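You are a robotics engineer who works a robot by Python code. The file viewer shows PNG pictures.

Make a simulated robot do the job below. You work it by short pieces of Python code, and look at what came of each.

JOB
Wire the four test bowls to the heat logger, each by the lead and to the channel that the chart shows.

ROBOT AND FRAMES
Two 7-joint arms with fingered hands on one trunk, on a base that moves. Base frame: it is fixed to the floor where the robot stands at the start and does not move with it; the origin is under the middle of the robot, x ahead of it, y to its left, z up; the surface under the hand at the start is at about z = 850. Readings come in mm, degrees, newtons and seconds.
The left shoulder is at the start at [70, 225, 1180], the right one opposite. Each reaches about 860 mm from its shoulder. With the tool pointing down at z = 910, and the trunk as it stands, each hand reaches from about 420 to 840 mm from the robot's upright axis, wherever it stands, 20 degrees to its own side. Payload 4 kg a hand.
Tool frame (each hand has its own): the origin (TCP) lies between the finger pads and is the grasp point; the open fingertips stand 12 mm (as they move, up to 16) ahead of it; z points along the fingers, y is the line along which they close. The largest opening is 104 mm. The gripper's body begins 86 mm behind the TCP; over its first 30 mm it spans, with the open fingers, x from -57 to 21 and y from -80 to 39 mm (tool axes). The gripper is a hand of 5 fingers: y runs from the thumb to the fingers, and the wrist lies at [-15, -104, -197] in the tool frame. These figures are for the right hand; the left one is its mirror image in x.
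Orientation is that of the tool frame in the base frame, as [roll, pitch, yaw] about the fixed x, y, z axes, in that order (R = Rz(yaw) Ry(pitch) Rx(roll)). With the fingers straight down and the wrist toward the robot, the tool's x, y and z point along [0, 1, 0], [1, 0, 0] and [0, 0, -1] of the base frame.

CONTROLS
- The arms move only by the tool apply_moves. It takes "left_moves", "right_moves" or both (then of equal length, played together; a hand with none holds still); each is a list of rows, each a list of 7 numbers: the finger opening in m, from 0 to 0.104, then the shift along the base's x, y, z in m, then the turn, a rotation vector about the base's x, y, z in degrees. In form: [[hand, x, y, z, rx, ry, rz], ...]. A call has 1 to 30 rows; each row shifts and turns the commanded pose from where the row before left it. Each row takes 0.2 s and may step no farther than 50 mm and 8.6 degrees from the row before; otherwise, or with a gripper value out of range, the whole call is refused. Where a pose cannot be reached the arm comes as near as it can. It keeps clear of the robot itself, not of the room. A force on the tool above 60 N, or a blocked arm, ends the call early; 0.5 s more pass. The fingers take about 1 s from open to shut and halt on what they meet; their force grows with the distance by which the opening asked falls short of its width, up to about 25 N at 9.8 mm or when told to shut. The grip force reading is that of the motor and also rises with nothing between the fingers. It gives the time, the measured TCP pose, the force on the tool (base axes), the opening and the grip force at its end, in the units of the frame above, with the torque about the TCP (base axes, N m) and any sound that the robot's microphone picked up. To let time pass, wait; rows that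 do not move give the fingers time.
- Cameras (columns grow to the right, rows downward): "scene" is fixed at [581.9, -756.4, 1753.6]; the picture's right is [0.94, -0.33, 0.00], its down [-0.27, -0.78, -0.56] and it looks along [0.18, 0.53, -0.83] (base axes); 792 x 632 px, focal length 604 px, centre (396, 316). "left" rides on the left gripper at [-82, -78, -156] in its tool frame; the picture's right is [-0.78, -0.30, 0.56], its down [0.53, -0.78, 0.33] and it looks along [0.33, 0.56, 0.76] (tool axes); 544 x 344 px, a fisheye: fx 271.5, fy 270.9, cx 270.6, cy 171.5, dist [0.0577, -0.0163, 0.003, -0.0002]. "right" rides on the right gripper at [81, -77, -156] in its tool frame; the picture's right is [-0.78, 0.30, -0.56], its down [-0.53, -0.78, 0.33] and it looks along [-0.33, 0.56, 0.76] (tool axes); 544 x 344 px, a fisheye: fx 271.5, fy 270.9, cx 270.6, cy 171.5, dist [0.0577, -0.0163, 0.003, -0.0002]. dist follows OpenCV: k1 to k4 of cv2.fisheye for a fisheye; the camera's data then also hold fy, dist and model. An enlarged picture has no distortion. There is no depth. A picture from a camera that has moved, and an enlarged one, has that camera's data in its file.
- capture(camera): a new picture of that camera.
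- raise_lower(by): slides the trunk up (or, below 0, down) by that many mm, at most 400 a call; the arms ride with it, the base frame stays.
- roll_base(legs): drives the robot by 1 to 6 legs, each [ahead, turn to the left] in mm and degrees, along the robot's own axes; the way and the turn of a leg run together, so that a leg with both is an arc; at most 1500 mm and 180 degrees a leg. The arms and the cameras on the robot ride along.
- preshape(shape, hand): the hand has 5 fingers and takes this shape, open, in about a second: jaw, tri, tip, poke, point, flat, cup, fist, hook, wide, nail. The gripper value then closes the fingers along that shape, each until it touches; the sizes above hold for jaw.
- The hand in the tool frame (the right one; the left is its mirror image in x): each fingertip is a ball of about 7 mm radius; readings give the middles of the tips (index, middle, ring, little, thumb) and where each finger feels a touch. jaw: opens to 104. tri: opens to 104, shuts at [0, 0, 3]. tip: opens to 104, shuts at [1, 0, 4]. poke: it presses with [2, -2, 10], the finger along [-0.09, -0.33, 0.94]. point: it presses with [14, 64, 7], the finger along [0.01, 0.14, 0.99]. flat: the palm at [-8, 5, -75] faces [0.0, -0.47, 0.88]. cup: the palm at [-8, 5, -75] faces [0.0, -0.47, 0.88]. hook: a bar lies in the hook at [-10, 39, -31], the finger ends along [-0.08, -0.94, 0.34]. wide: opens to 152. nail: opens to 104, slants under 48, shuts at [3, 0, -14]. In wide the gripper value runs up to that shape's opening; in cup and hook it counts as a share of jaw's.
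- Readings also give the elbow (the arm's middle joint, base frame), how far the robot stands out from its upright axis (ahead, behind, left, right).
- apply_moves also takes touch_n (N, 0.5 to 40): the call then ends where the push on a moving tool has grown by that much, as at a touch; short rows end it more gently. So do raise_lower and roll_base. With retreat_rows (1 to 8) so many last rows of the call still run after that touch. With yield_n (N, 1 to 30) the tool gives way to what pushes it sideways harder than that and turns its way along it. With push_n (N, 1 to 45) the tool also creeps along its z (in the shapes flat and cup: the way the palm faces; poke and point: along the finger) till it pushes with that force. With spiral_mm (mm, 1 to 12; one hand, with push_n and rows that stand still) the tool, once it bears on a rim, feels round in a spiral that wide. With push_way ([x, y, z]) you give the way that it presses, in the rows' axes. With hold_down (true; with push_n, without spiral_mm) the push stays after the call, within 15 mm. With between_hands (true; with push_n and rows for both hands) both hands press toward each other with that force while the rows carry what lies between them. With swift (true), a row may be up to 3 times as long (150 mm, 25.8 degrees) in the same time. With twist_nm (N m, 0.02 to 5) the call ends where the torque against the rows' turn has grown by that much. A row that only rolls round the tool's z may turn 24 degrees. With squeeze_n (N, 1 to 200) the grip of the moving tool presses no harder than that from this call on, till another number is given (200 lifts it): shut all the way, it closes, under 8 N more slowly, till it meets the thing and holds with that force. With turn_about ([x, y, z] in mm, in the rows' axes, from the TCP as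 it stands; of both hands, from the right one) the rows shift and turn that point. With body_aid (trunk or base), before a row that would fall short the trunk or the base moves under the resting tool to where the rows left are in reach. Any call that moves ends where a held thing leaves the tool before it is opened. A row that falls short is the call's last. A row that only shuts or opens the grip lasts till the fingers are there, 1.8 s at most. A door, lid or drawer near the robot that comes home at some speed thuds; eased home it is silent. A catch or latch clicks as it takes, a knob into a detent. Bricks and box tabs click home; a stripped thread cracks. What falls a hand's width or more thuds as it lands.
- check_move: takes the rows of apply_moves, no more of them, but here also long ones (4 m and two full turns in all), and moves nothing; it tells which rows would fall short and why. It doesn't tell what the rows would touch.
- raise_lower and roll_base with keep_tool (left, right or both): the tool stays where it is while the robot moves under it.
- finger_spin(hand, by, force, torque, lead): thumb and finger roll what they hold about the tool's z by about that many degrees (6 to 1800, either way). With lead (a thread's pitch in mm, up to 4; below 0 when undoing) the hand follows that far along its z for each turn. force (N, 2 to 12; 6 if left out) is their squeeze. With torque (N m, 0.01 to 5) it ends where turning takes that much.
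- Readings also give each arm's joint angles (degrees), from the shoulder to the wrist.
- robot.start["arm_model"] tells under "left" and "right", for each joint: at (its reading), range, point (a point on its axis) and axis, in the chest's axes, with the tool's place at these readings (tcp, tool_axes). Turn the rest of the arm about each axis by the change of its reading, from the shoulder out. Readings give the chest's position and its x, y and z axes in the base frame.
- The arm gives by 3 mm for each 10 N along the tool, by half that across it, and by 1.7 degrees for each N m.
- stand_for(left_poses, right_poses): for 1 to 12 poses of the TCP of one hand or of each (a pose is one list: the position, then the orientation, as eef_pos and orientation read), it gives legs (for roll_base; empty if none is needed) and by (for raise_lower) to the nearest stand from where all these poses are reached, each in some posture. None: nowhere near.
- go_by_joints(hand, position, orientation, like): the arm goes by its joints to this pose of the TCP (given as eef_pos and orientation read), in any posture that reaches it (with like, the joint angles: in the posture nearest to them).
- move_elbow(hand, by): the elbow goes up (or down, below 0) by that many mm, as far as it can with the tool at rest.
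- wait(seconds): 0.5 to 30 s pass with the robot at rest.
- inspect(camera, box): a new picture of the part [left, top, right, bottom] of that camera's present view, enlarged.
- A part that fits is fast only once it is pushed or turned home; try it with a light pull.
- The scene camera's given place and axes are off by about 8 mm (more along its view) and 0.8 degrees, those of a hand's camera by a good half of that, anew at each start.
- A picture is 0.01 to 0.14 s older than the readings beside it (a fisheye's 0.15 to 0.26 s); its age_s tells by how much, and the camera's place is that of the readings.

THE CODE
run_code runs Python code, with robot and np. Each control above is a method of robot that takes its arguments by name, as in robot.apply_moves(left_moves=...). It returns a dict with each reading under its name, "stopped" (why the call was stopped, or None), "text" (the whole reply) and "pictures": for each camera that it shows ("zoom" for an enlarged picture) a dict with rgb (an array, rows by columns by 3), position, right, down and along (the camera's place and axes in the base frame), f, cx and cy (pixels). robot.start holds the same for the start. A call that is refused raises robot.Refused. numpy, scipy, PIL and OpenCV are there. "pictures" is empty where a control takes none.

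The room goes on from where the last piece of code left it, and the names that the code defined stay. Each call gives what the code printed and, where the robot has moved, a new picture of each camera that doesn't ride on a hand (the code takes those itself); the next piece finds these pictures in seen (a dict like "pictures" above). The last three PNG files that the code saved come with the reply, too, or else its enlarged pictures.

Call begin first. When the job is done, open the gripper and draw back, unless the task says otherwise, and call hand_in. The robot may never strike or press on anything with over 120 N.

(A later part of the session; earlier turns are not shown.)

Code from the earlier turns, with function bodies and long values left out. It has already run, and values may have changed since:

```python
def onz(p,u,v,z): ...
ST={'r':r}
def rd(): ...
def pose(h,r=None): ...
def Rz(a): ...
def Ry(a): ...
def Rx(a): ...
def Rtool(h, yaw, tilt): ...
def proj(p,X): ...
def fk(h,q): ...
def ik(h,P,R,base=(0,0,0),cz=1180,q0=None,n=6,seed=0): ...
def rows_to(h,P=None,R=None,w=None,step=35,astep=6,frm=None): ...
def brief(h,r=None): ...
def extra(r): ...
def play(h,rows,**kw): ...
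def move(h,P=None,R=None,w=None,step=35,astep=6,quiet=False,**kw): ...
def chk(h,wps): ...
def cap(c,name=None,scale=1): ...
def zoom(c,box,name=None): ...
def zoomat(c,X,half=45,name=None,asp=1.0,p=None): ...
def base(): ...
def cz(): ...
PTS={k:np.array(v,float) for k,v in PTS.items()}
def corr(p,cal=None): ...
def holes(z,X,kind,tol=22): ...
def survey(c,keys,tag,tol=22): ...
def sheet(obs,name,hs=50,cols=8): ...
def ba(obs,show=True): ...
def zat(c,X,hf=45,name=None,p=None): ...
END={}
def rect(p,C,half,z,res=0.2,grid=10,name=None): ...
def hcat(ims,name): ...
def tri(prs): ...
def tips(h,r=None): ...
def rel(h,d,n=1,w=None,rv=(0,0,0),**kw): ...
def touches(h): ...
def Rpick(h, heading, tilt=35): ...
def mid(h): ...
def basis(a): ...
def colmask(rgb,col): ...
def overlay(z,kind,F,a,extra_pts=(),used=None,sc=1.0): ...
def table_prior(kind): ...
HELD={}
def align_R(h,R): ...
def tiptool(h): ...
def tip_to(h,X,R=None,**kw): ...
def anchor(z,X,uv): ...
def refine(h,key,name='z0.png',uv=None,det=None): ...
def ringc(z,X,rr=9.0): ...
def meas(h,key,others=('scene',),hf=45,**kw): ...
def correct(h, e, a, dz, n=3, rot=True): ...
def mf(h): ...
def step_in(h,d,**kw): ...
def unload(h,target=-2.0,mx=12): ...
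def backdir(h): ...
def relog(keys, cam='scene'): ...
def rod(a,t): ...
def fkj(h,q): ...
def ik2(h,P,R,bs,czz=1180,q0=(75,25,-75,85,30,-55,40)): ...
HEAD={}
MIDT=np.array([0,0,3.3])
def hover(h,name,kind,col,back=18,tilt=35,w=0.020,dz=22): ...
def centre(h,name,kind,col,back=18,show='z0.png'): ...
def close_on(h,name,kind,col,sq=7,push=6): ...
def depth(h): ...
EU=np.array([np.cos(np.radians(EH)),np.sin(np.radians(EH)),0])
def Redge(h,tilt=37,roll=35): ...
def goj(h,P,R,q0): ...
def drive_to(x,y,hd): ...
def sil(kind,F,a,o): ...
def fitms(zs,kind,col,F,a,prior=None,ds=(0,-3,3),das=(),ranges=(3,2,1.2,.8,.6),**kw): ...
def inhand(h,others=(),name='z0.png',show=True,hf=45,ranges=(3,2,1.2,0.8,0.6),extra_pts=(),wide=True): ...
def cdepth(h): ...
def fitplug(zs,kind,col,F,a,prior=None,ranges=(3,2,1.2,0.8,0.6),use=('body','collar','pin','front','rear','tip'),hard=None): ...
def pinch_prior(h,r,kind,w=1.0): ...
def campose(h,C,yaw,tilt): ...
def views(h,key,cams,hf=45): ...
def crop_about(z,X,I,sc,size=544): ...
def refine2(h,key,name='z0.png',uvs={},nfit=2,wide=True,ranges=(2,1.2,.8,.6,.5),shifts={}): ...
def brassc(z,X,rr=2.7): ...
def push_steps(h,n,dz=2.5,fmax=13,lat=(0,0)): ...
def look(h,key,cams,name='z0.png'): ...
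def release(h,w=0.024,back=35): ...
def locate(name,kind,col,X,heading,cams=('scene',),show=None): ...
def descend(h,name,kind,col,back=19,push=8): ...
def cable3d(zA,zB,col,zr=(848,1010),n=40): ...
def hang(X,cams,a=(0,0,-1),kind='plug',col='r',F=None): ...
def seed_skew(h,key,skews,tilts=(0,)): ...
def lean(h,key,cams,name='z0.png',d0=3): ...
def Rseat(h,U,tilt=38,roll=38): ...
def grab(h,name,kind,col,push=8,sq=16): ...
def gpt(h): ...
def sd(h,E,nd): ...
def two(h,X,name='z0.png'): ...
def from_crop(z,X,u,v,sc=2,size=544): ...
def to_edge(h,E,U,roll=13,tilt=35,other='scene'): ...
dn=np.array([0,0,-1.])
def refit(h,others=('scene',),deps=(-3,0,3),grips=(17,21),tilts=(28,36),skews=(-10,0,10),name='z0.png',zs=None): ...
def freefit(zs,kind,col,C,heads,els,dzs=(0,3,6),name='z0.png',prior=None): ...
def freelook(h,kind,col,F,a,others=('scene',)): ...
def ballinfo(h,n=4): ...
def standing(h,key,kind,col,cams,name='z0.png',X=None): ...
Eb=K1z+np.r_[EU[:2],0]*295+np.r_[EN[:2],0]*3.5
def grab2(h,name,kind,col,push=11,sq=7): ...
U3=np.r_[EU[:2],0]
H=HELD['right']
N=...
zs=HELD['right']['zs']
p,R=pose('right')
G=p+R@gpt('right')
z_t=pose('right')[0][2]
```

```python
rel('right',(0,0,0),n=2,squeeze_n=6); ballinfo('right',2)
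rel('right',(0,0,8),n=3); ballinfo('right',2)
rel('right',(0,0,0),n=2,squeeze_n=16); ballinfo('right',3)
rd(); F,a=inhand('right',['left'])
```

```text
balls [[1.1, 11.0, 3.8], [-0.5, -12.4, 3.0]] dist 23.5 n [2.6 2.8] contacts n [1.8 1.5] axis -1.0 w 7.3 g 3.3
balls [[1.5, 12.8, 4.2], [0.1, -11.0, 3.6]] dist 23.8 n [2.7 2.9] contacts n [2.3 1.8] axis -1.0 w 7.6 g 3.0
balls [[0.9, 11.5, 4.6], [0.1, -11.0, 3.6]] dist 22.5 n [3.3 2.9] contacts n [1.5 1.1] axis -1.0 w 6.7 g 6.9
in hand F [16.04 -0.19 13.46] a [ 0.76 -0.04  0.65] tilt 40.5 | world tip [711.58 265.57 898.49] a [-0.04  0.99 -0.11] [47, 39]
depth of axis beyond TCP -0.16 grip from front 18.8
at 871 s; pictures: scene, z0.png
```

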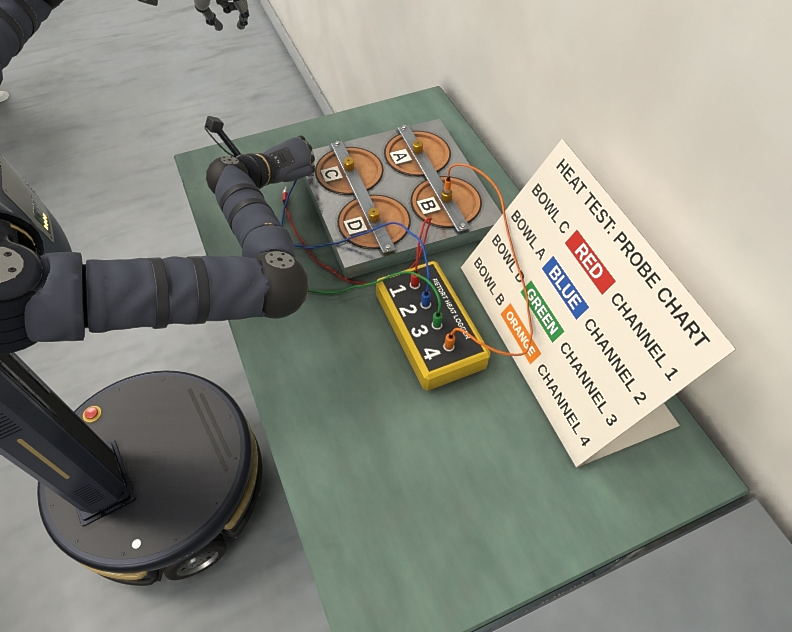

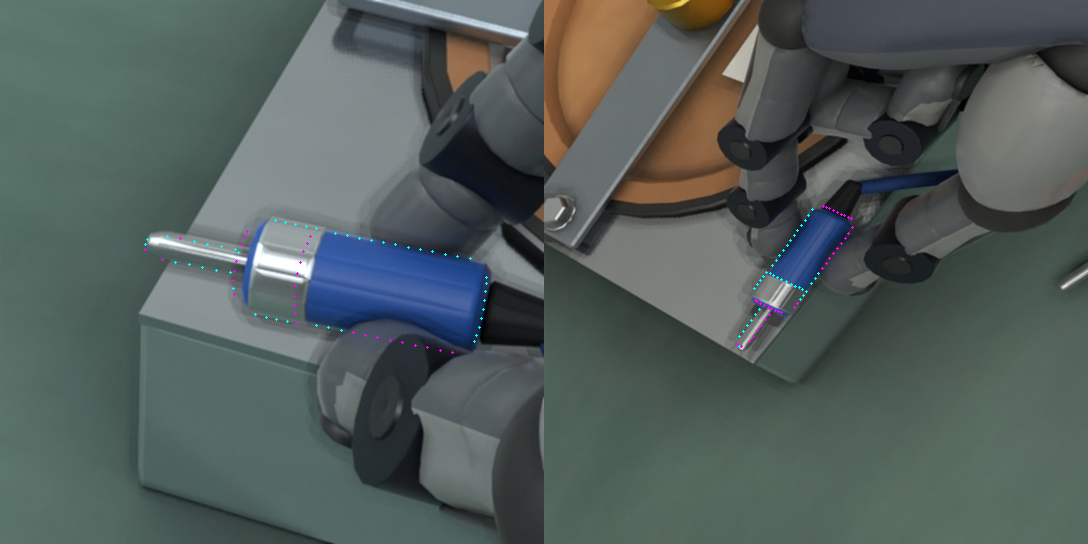

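```python
rel('right',(0,0,0),n=2,squeeze_n=20); ballinfo('right',2)
for i in range(3):
    rel('right',(0,0,4),n=2); rel('right',(0,0,-4),n=2); rel('right',(0,0,0),n=4); ballinfo('right',2)
rd(); H['F']=np.array([18.5,-0.7,11.1]) ; H=HELD['right']; H['F']=np.array([18.5,-0.7,11.1]); H['a']=np.array([0.83,-0.04,0.55]); F,a=inhand('right',['left'])
```

```text
balls [[2.0, 10.4, 4.6], [0.9, -10.2, 1.8]] dist 20.8 n [2.2 0.8] contacts n [ 1.1 -0.2] axis -0.2 w 5.7 g 9.3
balls [[2.0, 10.4, 4.6], [0.9, -10.2, 1.8]] dist 20.8 n [2.2 0.8] contacts n [ 1.3 -0. ] axis -0.2 w 5.7 g 9.4
balls [[1.1, 11.1, 3.6], [1.8, -10.1, 2.6]] dist 21.3 n [2.  0.8] contacts n [1.2 0.5] axis -0.2 w 7.3 g 9.0
balls [[1.1, 11.1, 3.6], [0.0, -10.4, 2.0]] dist 21.6 n [2.  1.5] contacts n [1.3 1. ] axis -0.2 w 7.4 g 8.6
in hand F [15.53 -0.66 14.18] a [ 0.76 -0.04  0.65] tilt 40.6 | world tip [712.28 265.45 898.26] a [-0.04  0.99 -0.11] [41, 42]
depth of axis beyond TCP 0.68 grip from front 18.9
at 881 s; pictures: scene, z0.png
```

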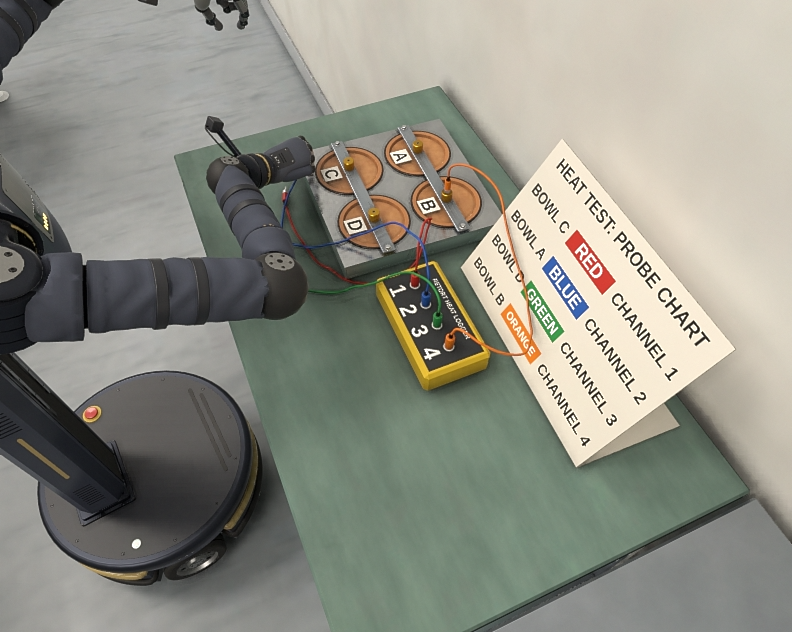

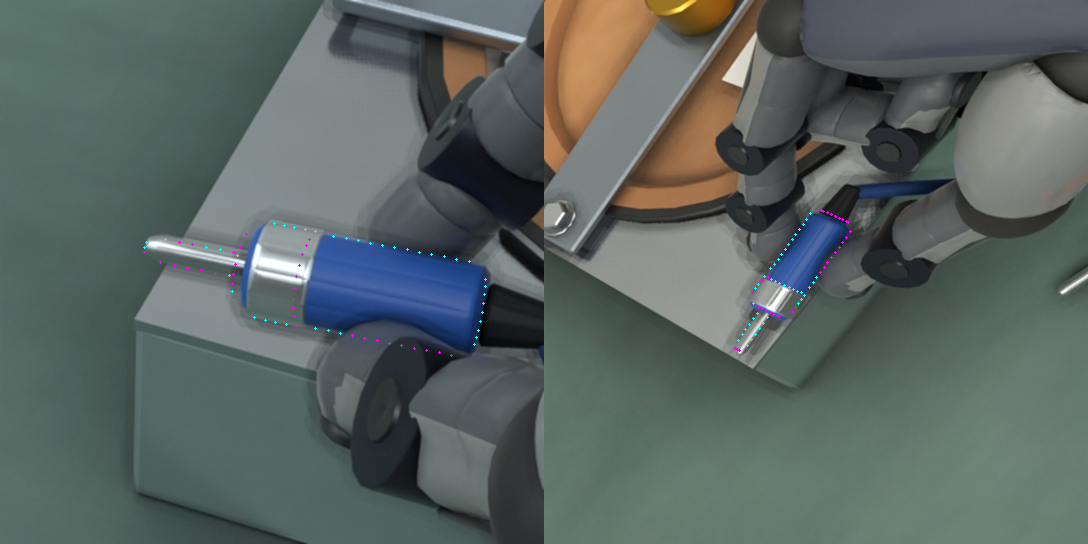

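```python
Pc,Rc=campose('left',(825,530,1035),-116,48); print(Pc)
m,q,pts=ik2('left',Pc,Rc,base(),cz(),q0=(75,10,-70,60,60,-50,-60)); print(m,q.round(0),pts[3].round(0))
t=chk('left',[(np.array([800,450,1100]),Rtool('left',-60,35)),(Pc,Rc)])
wp=[(np.array([700,225,960]),pose('right')[1]),(np.array([780,200,1020]),Rtool('right',40,10)),(np.array([900,190,1020]),Rtool('right',85,54)),(PTS['A']+[-2,0,80],Rtool('right',85,54)),(PTS['A']+[-2,0,15],Rtool('right',85,54))]
t2=chk('right',wp)
```

```text
[944.24 385.62 991.18]
-1 [  80.   21.  -49.   22.  108.  -89. -147.] [ 493.  351. 1173.]
CHECK left hand would fall short: row 2 (row 2: the arm is stretched; short by 88.0 mm and 27.0 degrees; no clear posture reaches the last pose from here; it does with the base 200.0 mm ahead and 0.0 to the left; with body_aid the robot looks for a place from which the rows are in reach)
left fingertips at the last pose, as now bent (base frame): [[938.0, 367.0, 990.0], [919.0, 402.0, 1031.0], [925.0, 403.0, 1048.0], [928.0, 402.0, 1060.0], [955.0, 402.0, 990.0]]
CHECK every row is in reach
right fingertips at the last pose, as now bent (base frame): [[959.0, 201.0, 923.0], [913.0, 192.0, 968.0], [916.0, 190.0, 985.0], [919.0, 188.0, 998.0], [956.0, 181.0, 925.0]]
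at 881 s; pictures: scene
```

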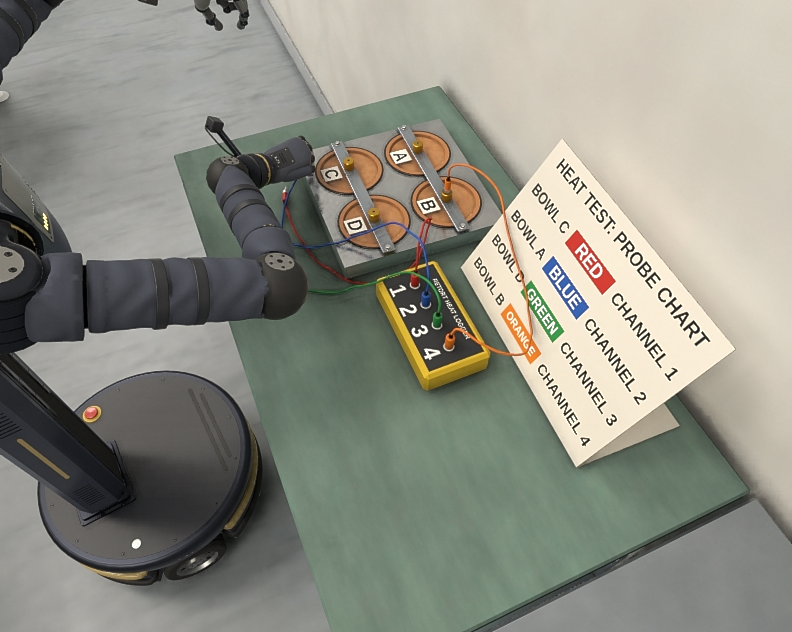

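```python
def camsearch(h,X,heads,dists=(300,340),zs=(1020,1060),offs=(0,10,20),tilts=(40,50),q0=(80,30,-65,70,70,-70,-40),top=12):
    out=[]
    for hd in heads:
        for d in dists:
            for z in zs:
                C=np.array([X[0]-d*np.cos(np.radians(hd)),X[1]-d*np.sin(np.radians(hd)),z])
                for off in offs:
                    for tl in tilts:
                        yaw=hd-55+off
                        P,R=campose(h,C,yaw,tl); m,q,pts=ik2(h,P,R,base(),cz(),q0=q0)
                        v=R.T@(np.array(X)+[0,0,12]-C); v/=np.linalg.norm(v)
                        u=np.array([v@[-0.78,-0.30,0.56],v@[0.53,-0.78,0.33]]); th=np.arccos(v@[0.33,0.56,0.76]); u=u/np.linalg.norm(u)*th*272+[271,172]
                        if m>5: out.append((hd,d,z,yaw,tl,round(m),u.round(0).tolist(),P.round(0).tolist()))
    return out
o=camsearch('left',PTS['A'],(-50,-60,-70),dists=(300,350),zs=(1040,),offs=(10,20,30),tilts=(35,48))
for x in o: print(x)
```

```text
(-50, 350, 1040, -95, 48, 20, [278.0, 127.0], [895.0, 366.0, 996.0])
(-50, 350, 1040, -85, 48, 22, [273.0, 82.0], [909.0, 396.0, 996.0])
(-50, 350, 1040, -75, 48, 25, [270.0, 37.0], [917.0, 428.0, 996.0])
at 881 s; pictures: none, as the robot has not moved
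```

```python
C=np.array([PTS['A'][0]-350*np.cos(np.radians(-50)),PTS['A'][1]-350*np.sin(np.radians(-50)),1040])
Pc,Rc=campose('left',C,-92,48)
t=chk('left',[(np.array([800,420,1100]),Rtool('left',-55,35)),(Pc,Rc)])
if 'every row' in t:
    move('left',np.array([800,420,1100]),Rtool('left',-55,35),quiet=True); move('left',Pc,Rc)
    for P_,R_ in wp[:3]:
        r=move('right',P_,R_,step=20,astep=5,quiet=True); cdepth('right')
        if r['stopped'] or not r.get('right_touch'): break
    rd(); F,a=inhand('right',['left'])
```

```text
CHECK every row is in reach
left fingertips at the last pose, as now bent (base frame): [[902.0, 356.0, 995.0], [870.0, 380.0, 1036.0], [875.0, 383.0, 1053.0], [878.0, 383.0, 1065.0], [902.0, 395.0, 995.0]]
left pos [899.6, 374.6, 997.4] ori [180.0, -47.8, -1.8] F [-0.3, -0.1, 0.0] w 24.8 g 0.0 q [78.0, 20.0, -47.0, 24.0, 103.0, -69.0, -132.0] elb [471.0, 391.0, 1134.0] stop None
   err 1.3 0.3
contacts [[0.7, 7.3, 3.9], None, None, None, [1.9, -4.2, 2.2]] [2.5, 0.4] g 9.2 w 7.9
contacts [[0.9, 5.8, 3.2], None, None, None, [1.3, -5.2, 1.7]] [1.8, 0.4] g 8.8 w 6.9
contacts [[1.0, 6.4, 2.7], None, None, None, [1.1, -5.2, 2.0]] [1.4, 0.8] g 9.3 w 6.9
in hand F [17.15 -0.28 11.08] a [ 0.84 -0.08  0.53] tilt 32.1 | world tip [898.96 190.56 985.07] a [-0.07 -0.06 -0.99] [65, 24]
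depth of axis beyond TCP 0.27 grip from front 18.6
at 893 s; pictures: scene, z0.png
```

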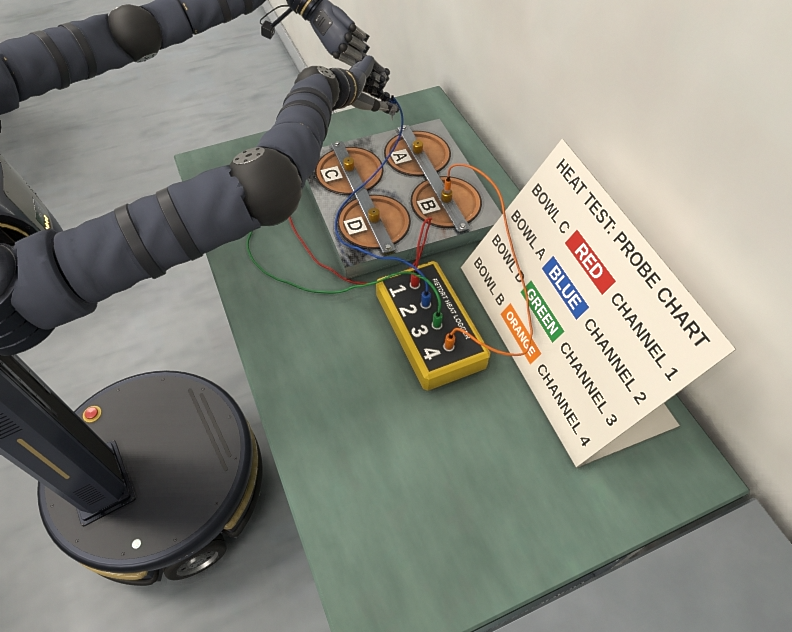

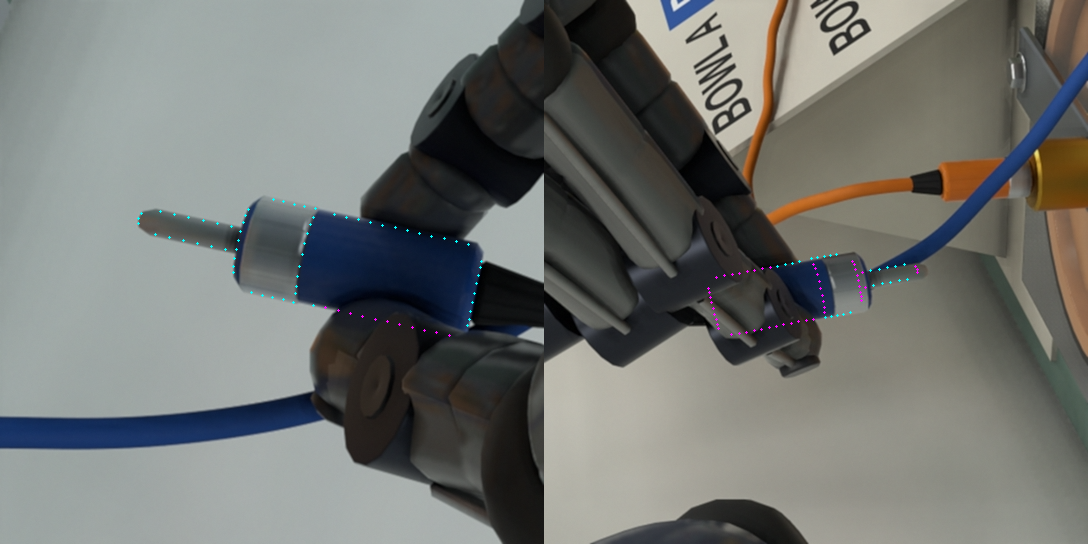

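```python
tip_to('right',PTS['A']+[0,0,45],step=15,quiet=True)
tip_to('right',PTS['A']+[0,0,12],step=7,touch_n=2); rd(); cdepth('right')
views('right','A',['right','left']); seed_skew('right','A',(-6,0,6),(-4,0,4)); e,a=refine2('right','A')
```

```text
right pos [957.8, 191.6, 958.9] ori [171.8, 57.4, 168.0] F [0.3, -0.3, -0.4] w 6.9 g 9.0 q [86.0, 4.0, -107.0, 49.0, 32.0, -19.0, 7.0] elb [610.0, -149.0, 1149.0] stop None
   err 2.9 0.2
contacts [[1.9, 6.0, 3.3], None, None, None, [1.2, -4.8, 1.7]] [1.8, 0.8] g 9.0 w 6.9
seed 94 [18.22 -2.05 13.21] [ 0.85 -0.09  0.52]
anchor right [163.  241.4] 23.1 [ 0.04 -0.72 -0.76]
anchor left [332.5 275.5] 44.2 [-0.48 -0.6   0.37]
tip-hole [1.78 0.21 9.41] a [-0.01 -0.01 -1.  ] [52, 41]
depth of axis beyond TCP 1.66 grip from front 20.8
at 896 s; pictures: scene, z0.png
```

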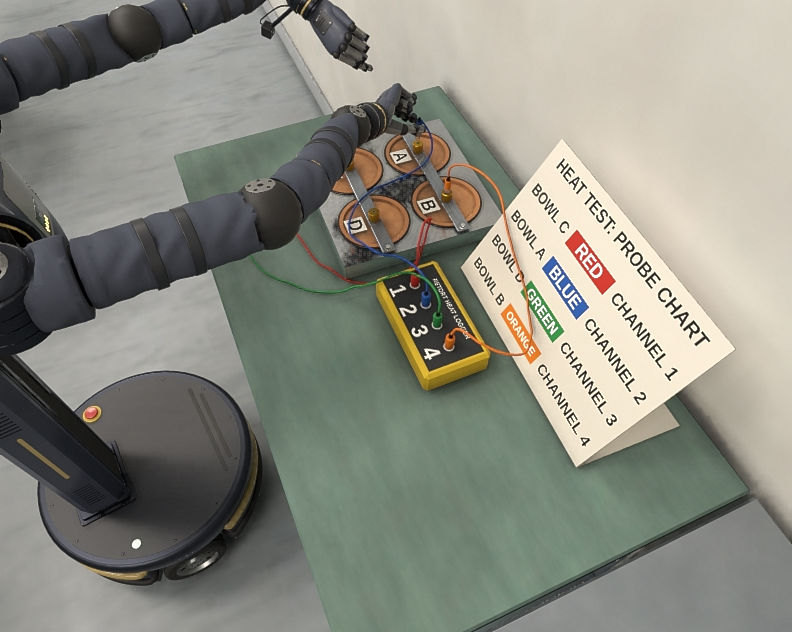

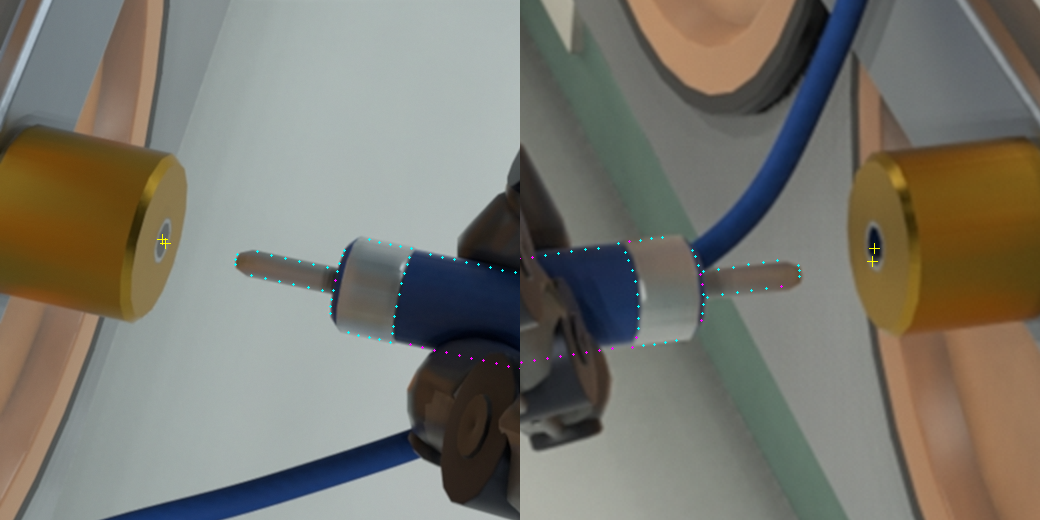

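```python
correct('right',e,a,-(e[2]-2.5),rot=False); rd(); cdepth('right'); print(mf('right')); views('right','A',['right','left']); e,a=refine2('right','A')
```

```text
contacts [[0.9, 6.3, 3.5], None, None, None, [1.2, -4.9, 1.7]] [2.5, 0.8] g 8.8 w 6.9
[-0.23  0.06 -0.19]
anchor right [226.9 236.2] 20.8 [-0.41 -0.97 -3.13]
anchor left [314.  278.6] 44.1 [0.23 0.02 0.35]
tip-hole [ 0.43 -0.14  2.22] a [-0.01 -0.01 -1.  ] [49, 41]
depth of axis beyond TCP 1.47 grip from front 18.2
at 898 s; pictures: scene, z0.png
```

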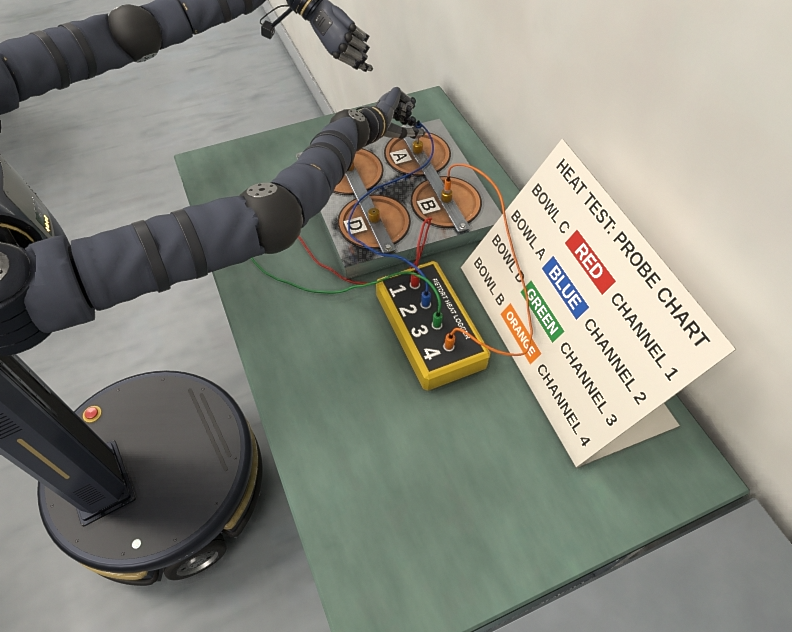

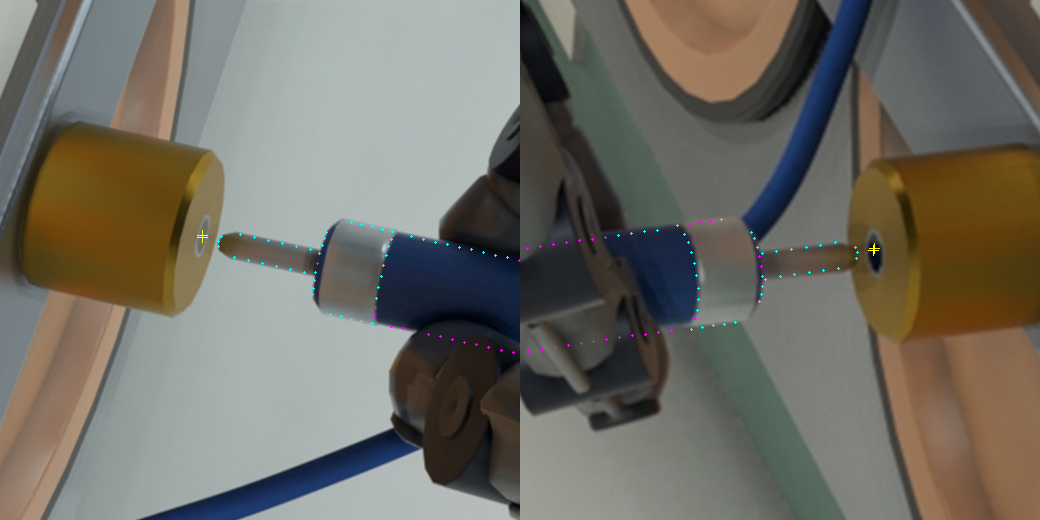

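```python
p0=pose('right')[0].copy()
r=rel('right',(0,0,-9),n=9,touch_n=3)
print(pose('right')[0]-p0, mf('right'))
cdepth('right')
look('right','A',['right','left'])
```

```text
>> stopped in row 9 (right hand): the force on the tool changed by as much as was asked; the commanded pose now lies on the row's line, as far along as the tool got
STOPPED stopped in row 9 (right hand): the force on the tool changed by as much as was asked; the commanded pose now lies on the row's line, as far along as the tool got
[-0.4  0.1 -7.8] [-0.3 -0.1 -0.3]
contacts [[1.6, 5.8, 2.3], None, None, None, [-0.5, -4.1, 0.8]] [1.1, 0.9] g 16.8 w 6.5
at 901 s; pictures: scene, z0.png
```

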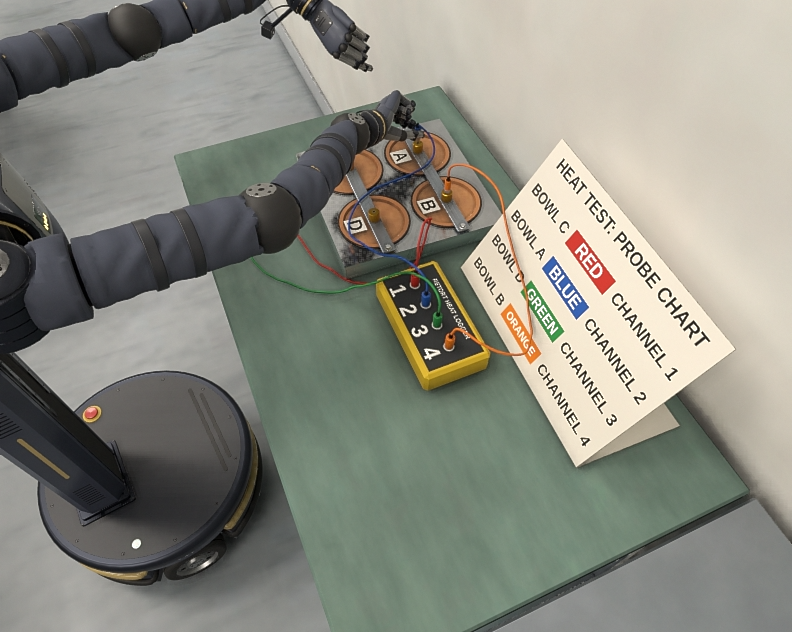

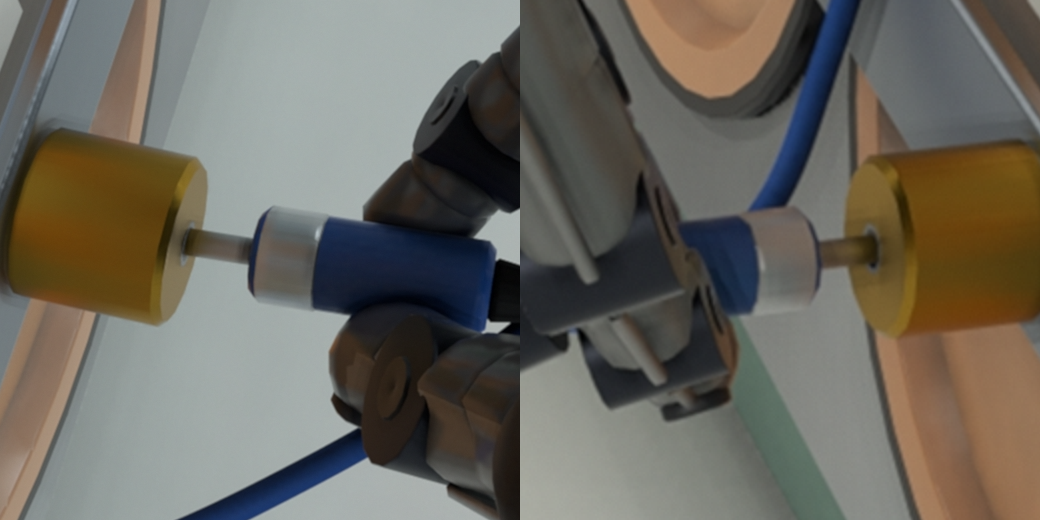

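```python
push_steps('right',8,dz=2.2,fmax=12)
cdepth('right')
F,a=lean('right','A',['right','left'],d0=9)
```

```text
z [954.6 189.7 944. ] F [0.33 0.31 2.62] w 7.0 g 20.1
z [956.2 188.7 940.8] F [-0.29 -0.14  2.77] w 6.0 g 19.8
z [955.4 188.8 940. ] F [0.45 0.42 5.31] w 6.0 g 19.8
z [955.4 190.1 940.2] F [ 0.64 -0.13  6.22] w 6.4 g 20.3
z [955.9 188.7 936.8] F [1.02 0.3  8.23] w 6.4 g 19.5
z [956.5 189.4 936.4] F [ 1.96 -0.03 11.06] w 6.4 g 20.0
  >> heard: snap
z [955.4 190.1 934.5] F [ 1.57 -0.82  8.74] w 6.3 g 19.6
contacts [[1.5, 6.4, 4.0], None, None, None, [-0.3, -4.9, 0.9]] [2.6, 0.9] g 19.6 w 6.3
gap 0.27 a [-0.09 -0.03 -0.99] 56
at 909 s; pictures: scene, z0.png
```

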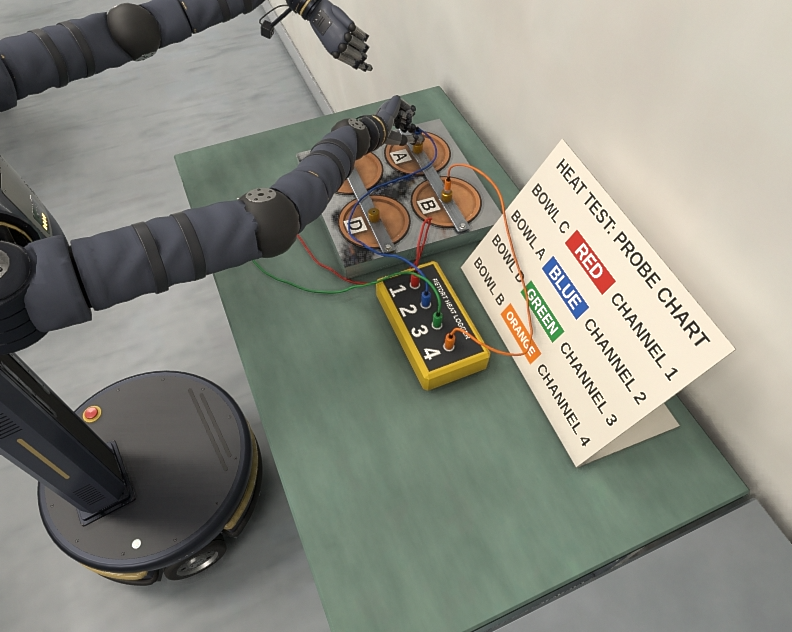

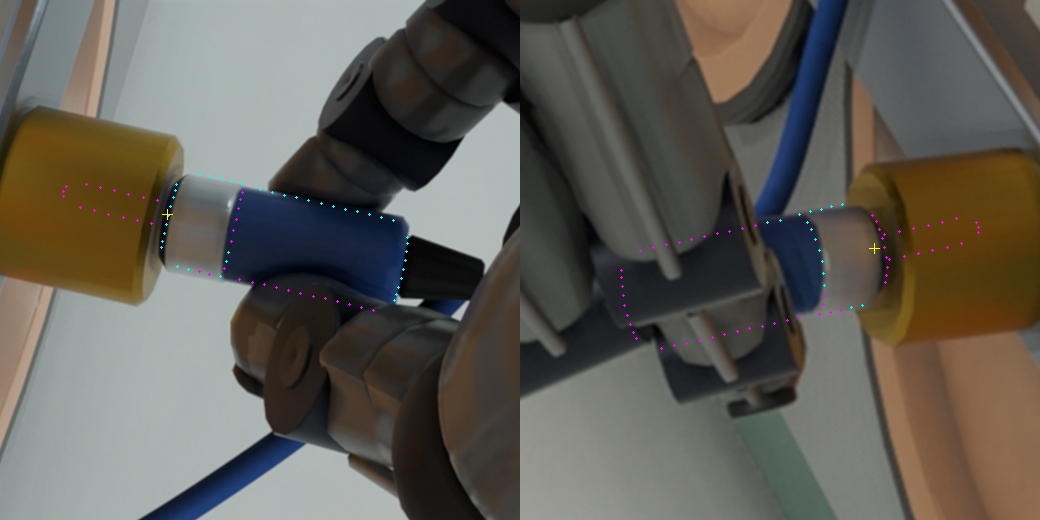

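```python
step_in('right',(-0.5,0,-1.8)); 
if mf('right')[2]<11.5: step_in('right',(-0.3,0,-1.6))
cdepth('right')
release('right',w=0.022)
look('right','A',['right','left'])
```

```text
z [955.3 190.2 934.1] F [ 2.24 -1.19 11.18] w 5.7 g 20.1
z [956.5 188.2 932.6] F [ 3.14  0.05 12.67] w 5.7 g 20.2
contacts [[1.5, 6.4, 2.6], None, None, None, [1.5, -3.9, 2.9]] [1.4, 1.7] g 20.2 w 5.7
right pos [955.6, 191.2, 934.1] ori [171.7, 57.5, 167.8] F [0.69, -0.03, 0.79] w 21.1 g 0.0 q [82.0, 4.0, -105.0, 47.0, 25.0, -18.0, 10.0] elb [603.0, -145.0, 1128.0] stop None
right pos [920.5, 190.7, 937.8] ori [171.7, 57.5, 167.8] F [0.02, -0.17, 0.07] w 21.1 g 0.0 q [81.0, 8.0, -100.0, 60.0, 18.0, -27.0, 13.0] elb [612.0, -172.0, 1129.0] stop None
{}
at 916 s; pictures: scene, z0.png
```

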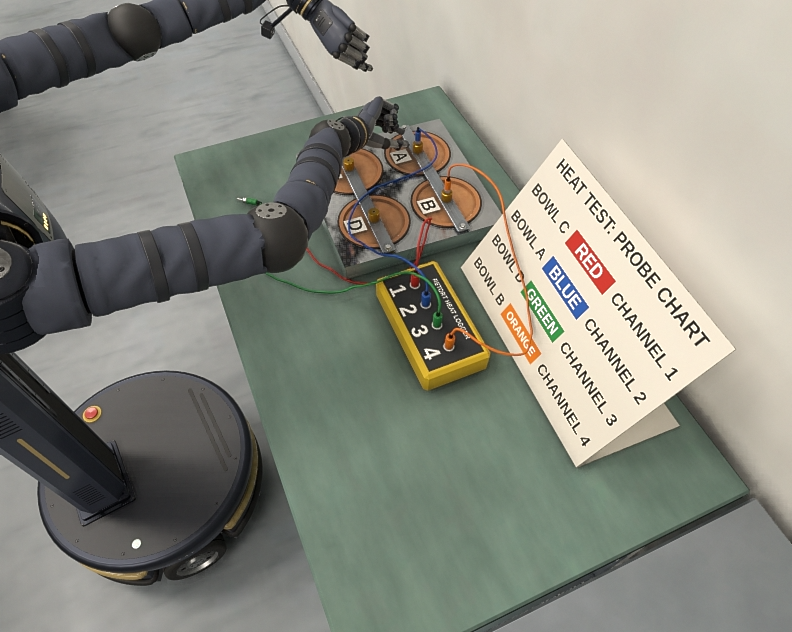

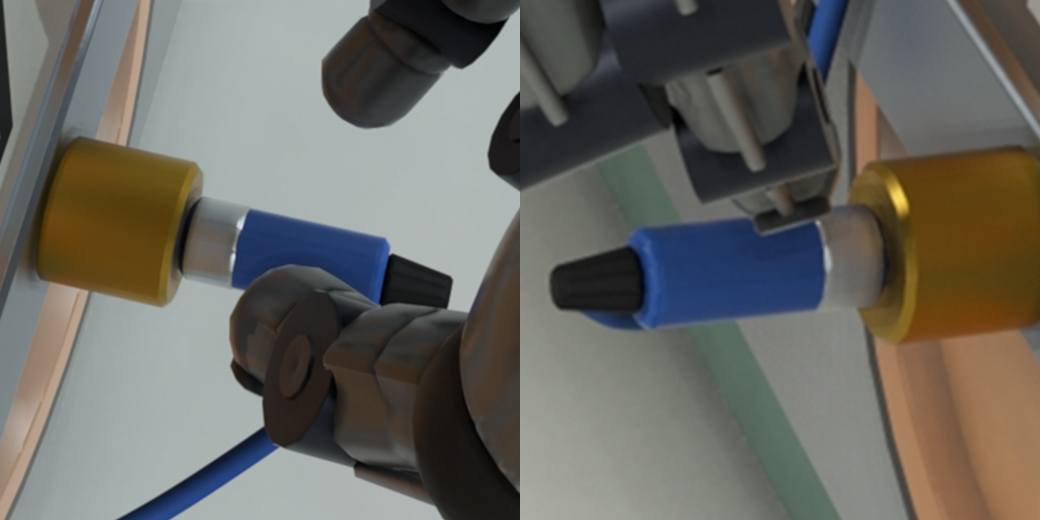

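```python
p,R=pose('right'); move('right',p+[-25,0,75],R,step=20,quiet=True)
move('right',np.array([780,190,1030]),Rtool('right',40,10),quiet=True)
R=Rpick('right',HEAD['rP'],35)
move('right',np.array([665,178,990]),R,w=0.020,quiet=True); rd(); brief('right')
F,a,ims=locate('rP','probe','r',END['rP'],HEAD['rP'],cams=('right',),show='z0.png'); cap('right','z1.png',1.5)
zb=zat('left',PTS['B']+[0,0,12],20,name='z2.png')
```

```text
right pos [663.6, 177.9, 989.7] ori [-179.6, -34.8, 75.2] F [-0.1, 0.17, 0.3] w 20.7 g 0.0 q [72.0, 15.0, -80.0, 113.0, 27.0, -93.0, 127.0] elb [606.0, -214.0, 1086.0] stop None
rP [664.83 181.57 855.77] 75.1 [51]
at 923 s; pictures: scene, z0.png, z1.png, z2.png
```

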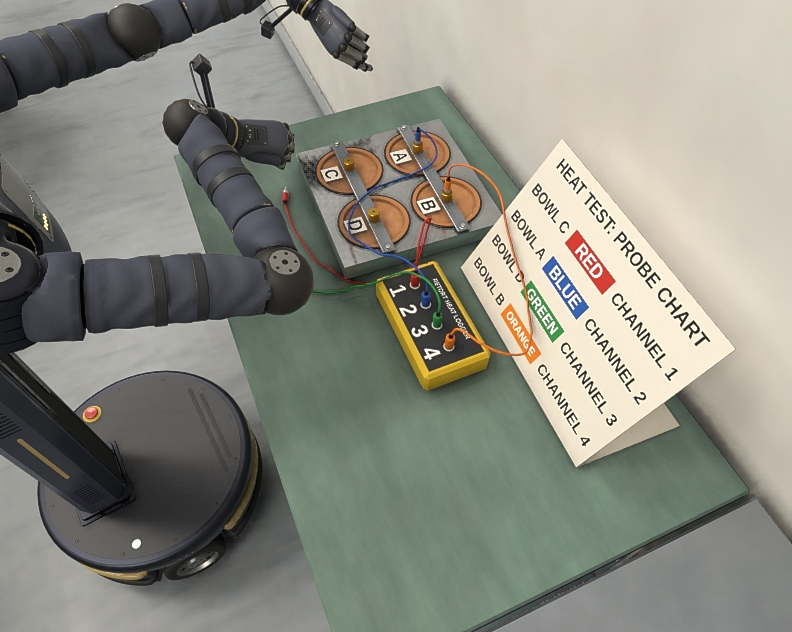

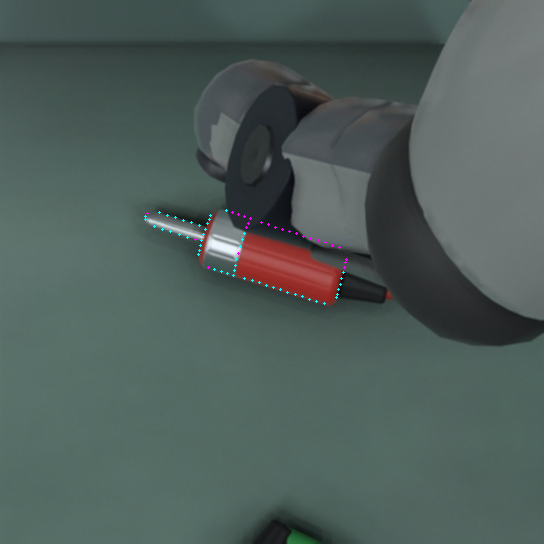

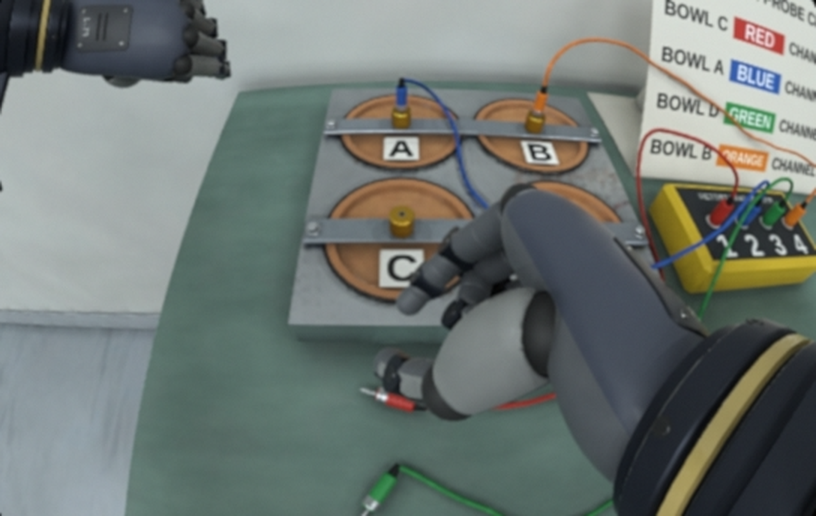

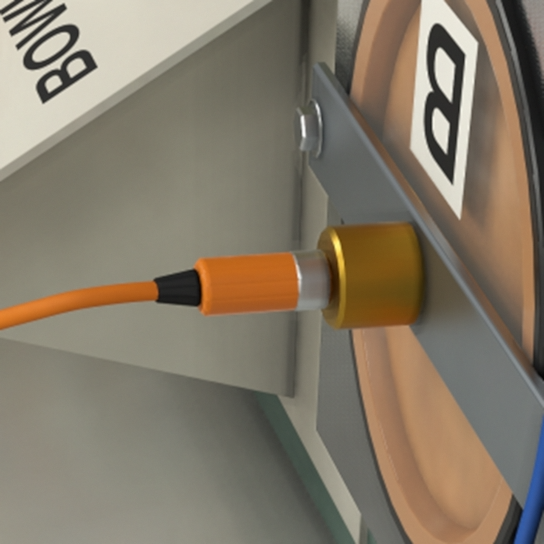

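```python
C=np.array([PTS['C'][0]-350*np.cos(np.radians(-62)),PTS['C'][1]-350*np.sin(np.radians(-62)),1045])
Pc,Rc=campose('left',C,-108,46); print(C,Pc)
t=chk('left',[(Pc,Rc)])
if 'every row' in t: move('left',Pc,Rc)
R=Rpick('right',HEAD['rP'],35); av=np.array([np.cos(np.radians(HEAD['rP'])),np.sin(np.radians(HEAD['rP'])),0])
G=END['rP']+(15-18)*av; G[2]=859.5
move('right',G+[0,0,65]-R@MIDT,R,w=0.020,quiet=True)
r=move('right',G+[0,0,22]-R@MIDT,R,step=10,touch_n=2.5); rd()
if not r['stopped']:
    d,F,a=descend('right','rP','probe','r',back=18,push=10)
    cap('left','z2.png',1.5)
```

```text
[ 640.64  492.59 1045.  ] [777.26 366.71 995.26]
CHECK every row is in reach
left fingertips at the last pose, as now bent (base frame): [[775.0, 348.0, 992.0], [752.0, 380.0, 1035.0], [758.0, 381.0, 1052.0], [761.0, 381.0, 1064.0], [786.0, 385.0, 993.0]]
left pos [777.1, 366.6, 995.4] ori [-179.7, -46.2, -17.8] F [0.1, -0.4, -0.5] w 24.8 g 0.0 q [64.0, 40.0, -44.0, 62.0, 109.0, -79.0, -125.0] elb [384.0, 476.0, 1078.0] stop None
   err 0.2 0.5
right pos [665.2, 175.7, 885.7] ori [-180.0, -35.1, 75.0] F [0.0, -0.2, 0.0] w 20.7 g 0.1 q [63.0, 16.0, -88.0, 108.0, 15.0, -84.0, 131.0] elb [584.0, -223.0, 1032.0] stop None
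   err 2.5 0.2
rP [664.15 181.93 855.78] 74.9 [40]
offset [-2.22  1.5   0.  ] z 885.9
rP [664.15 181.56 855.73] 75.0 [49]
offset [-0.71 -0.47  0.  ] z 874.4
  >> stopped in row 8 (right hand): the force on the tool changed by as much as was asked; the commanded pose now lies on the row's line, as far along as the tool got
STOPPED stopped in row 8 (right hand): the force on the tool changed by as much as was asked; the commanded pose now lies on the row's line, as far along as the tool got
right pos [662.9, 177.3, 862.2] ori [179.8, -35.6, 75.1] F [0.09, -0.66, 8.42] w 22.7 g 4.6 q [61.0, 16.0, -90.0, 106.0, 12.0, -82.0, 133.0] elb [575.0, -221.0, 1022.0] stop None
{'right_touch': [[-5.0, 16.7, 11.0], None, None, None, [-5.2, -19.3, 11.0]]}
rP [665.02 181.82 855.71] 75.3 [60]
offset [ 0.85 -0.23  0.  ] z 862.2
at 934 s; pictures: scene, z1.png, z0.png, z2.png
```

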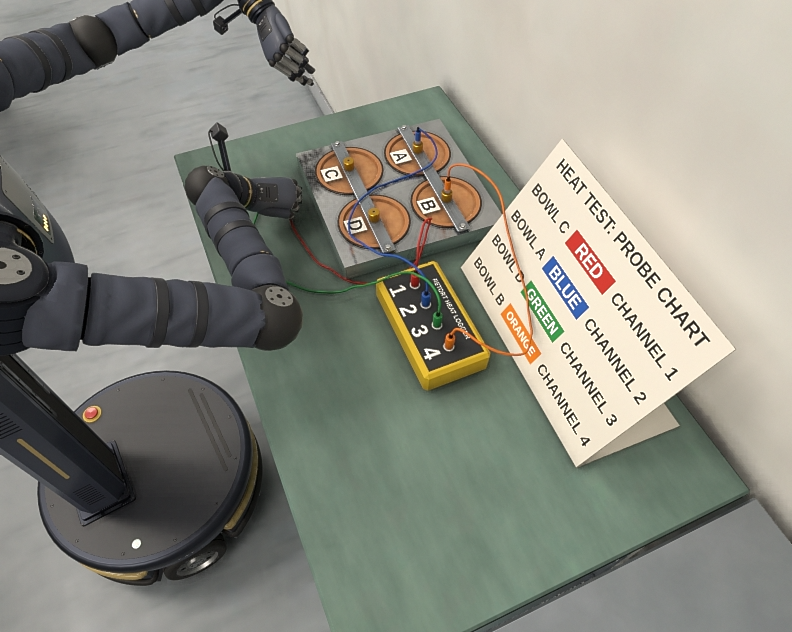

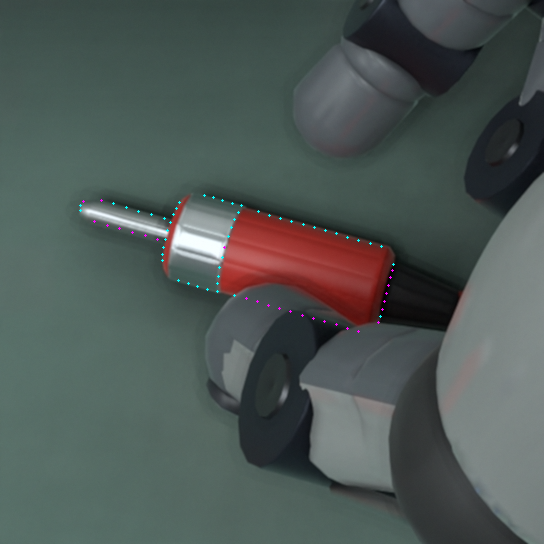

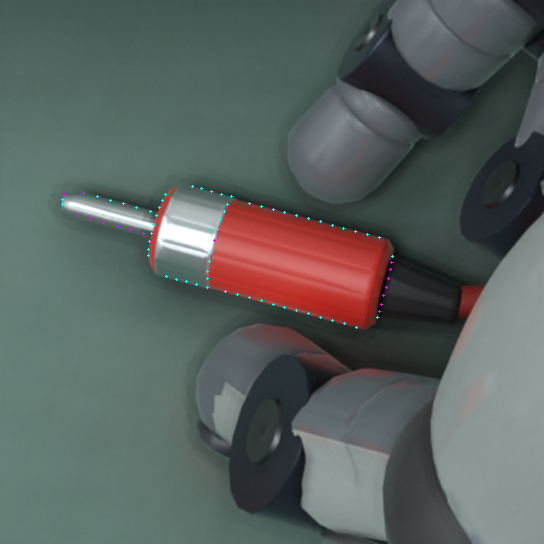

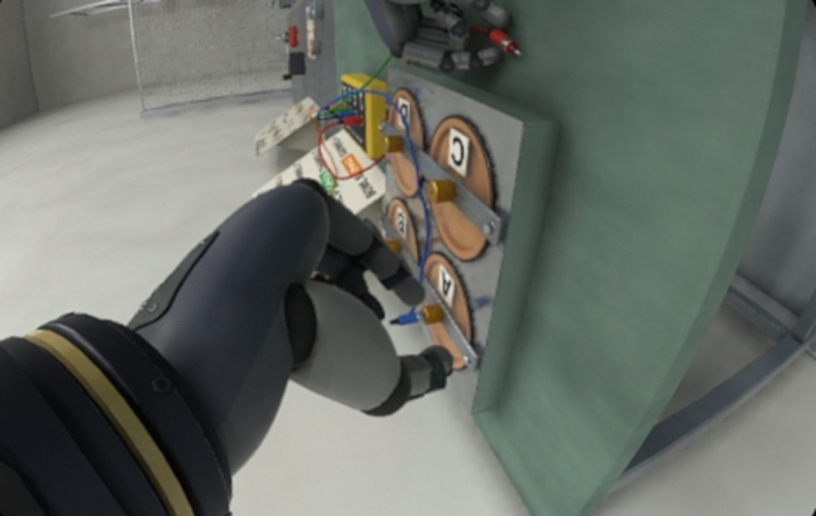

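```python
z=zoom('left',[150,0,290,140],'z2.png')
ok=grab2('right','rP','probe','r')
if ok: rd(); F,a=inhand('right',['left'])
```

```text
right pos [661.3, 174.8, 859.3] ori [-180.0, -35.6, 75.1] F [-1.46, -0.79, 9.28] w 16.8 g 7.3 q [60.0, 16.0, -90.0, 106.0, 12.0, -82.0, 133.0] elb [577.0, -228.0, 1019.0] stop None
rP [665.26 181.95 855.76] 79.1 [25]
depth of axis beyond TCP 3.55 grip from front 20.9
contacts [[-1.2, 6.3, 4.3], None, None, None, [-0.8, -10.5, 8.6]] [4.2, 7.5] g 7.3 w 16.8
  >> stopped in row 4 (right hand): the held thing left the tool; the commanded pose is now the measured one
STOPPED stopped in row 4 (right hand): the held thing left the tool; the commanded pose is now the measured one
contacts [None, None, None, None, [-2.0, -4.7, 7.9]] [7.6] g 4.0 w 0.0
balls [[2.2, 3.5, 4.0], [1.8, -6.8, 2.6]] dist 10.4 n [1.9 1.1] contacts n None axis 3.5 w 0.0 g 6.6
at 938 s; pictures: scene, z2.png
```

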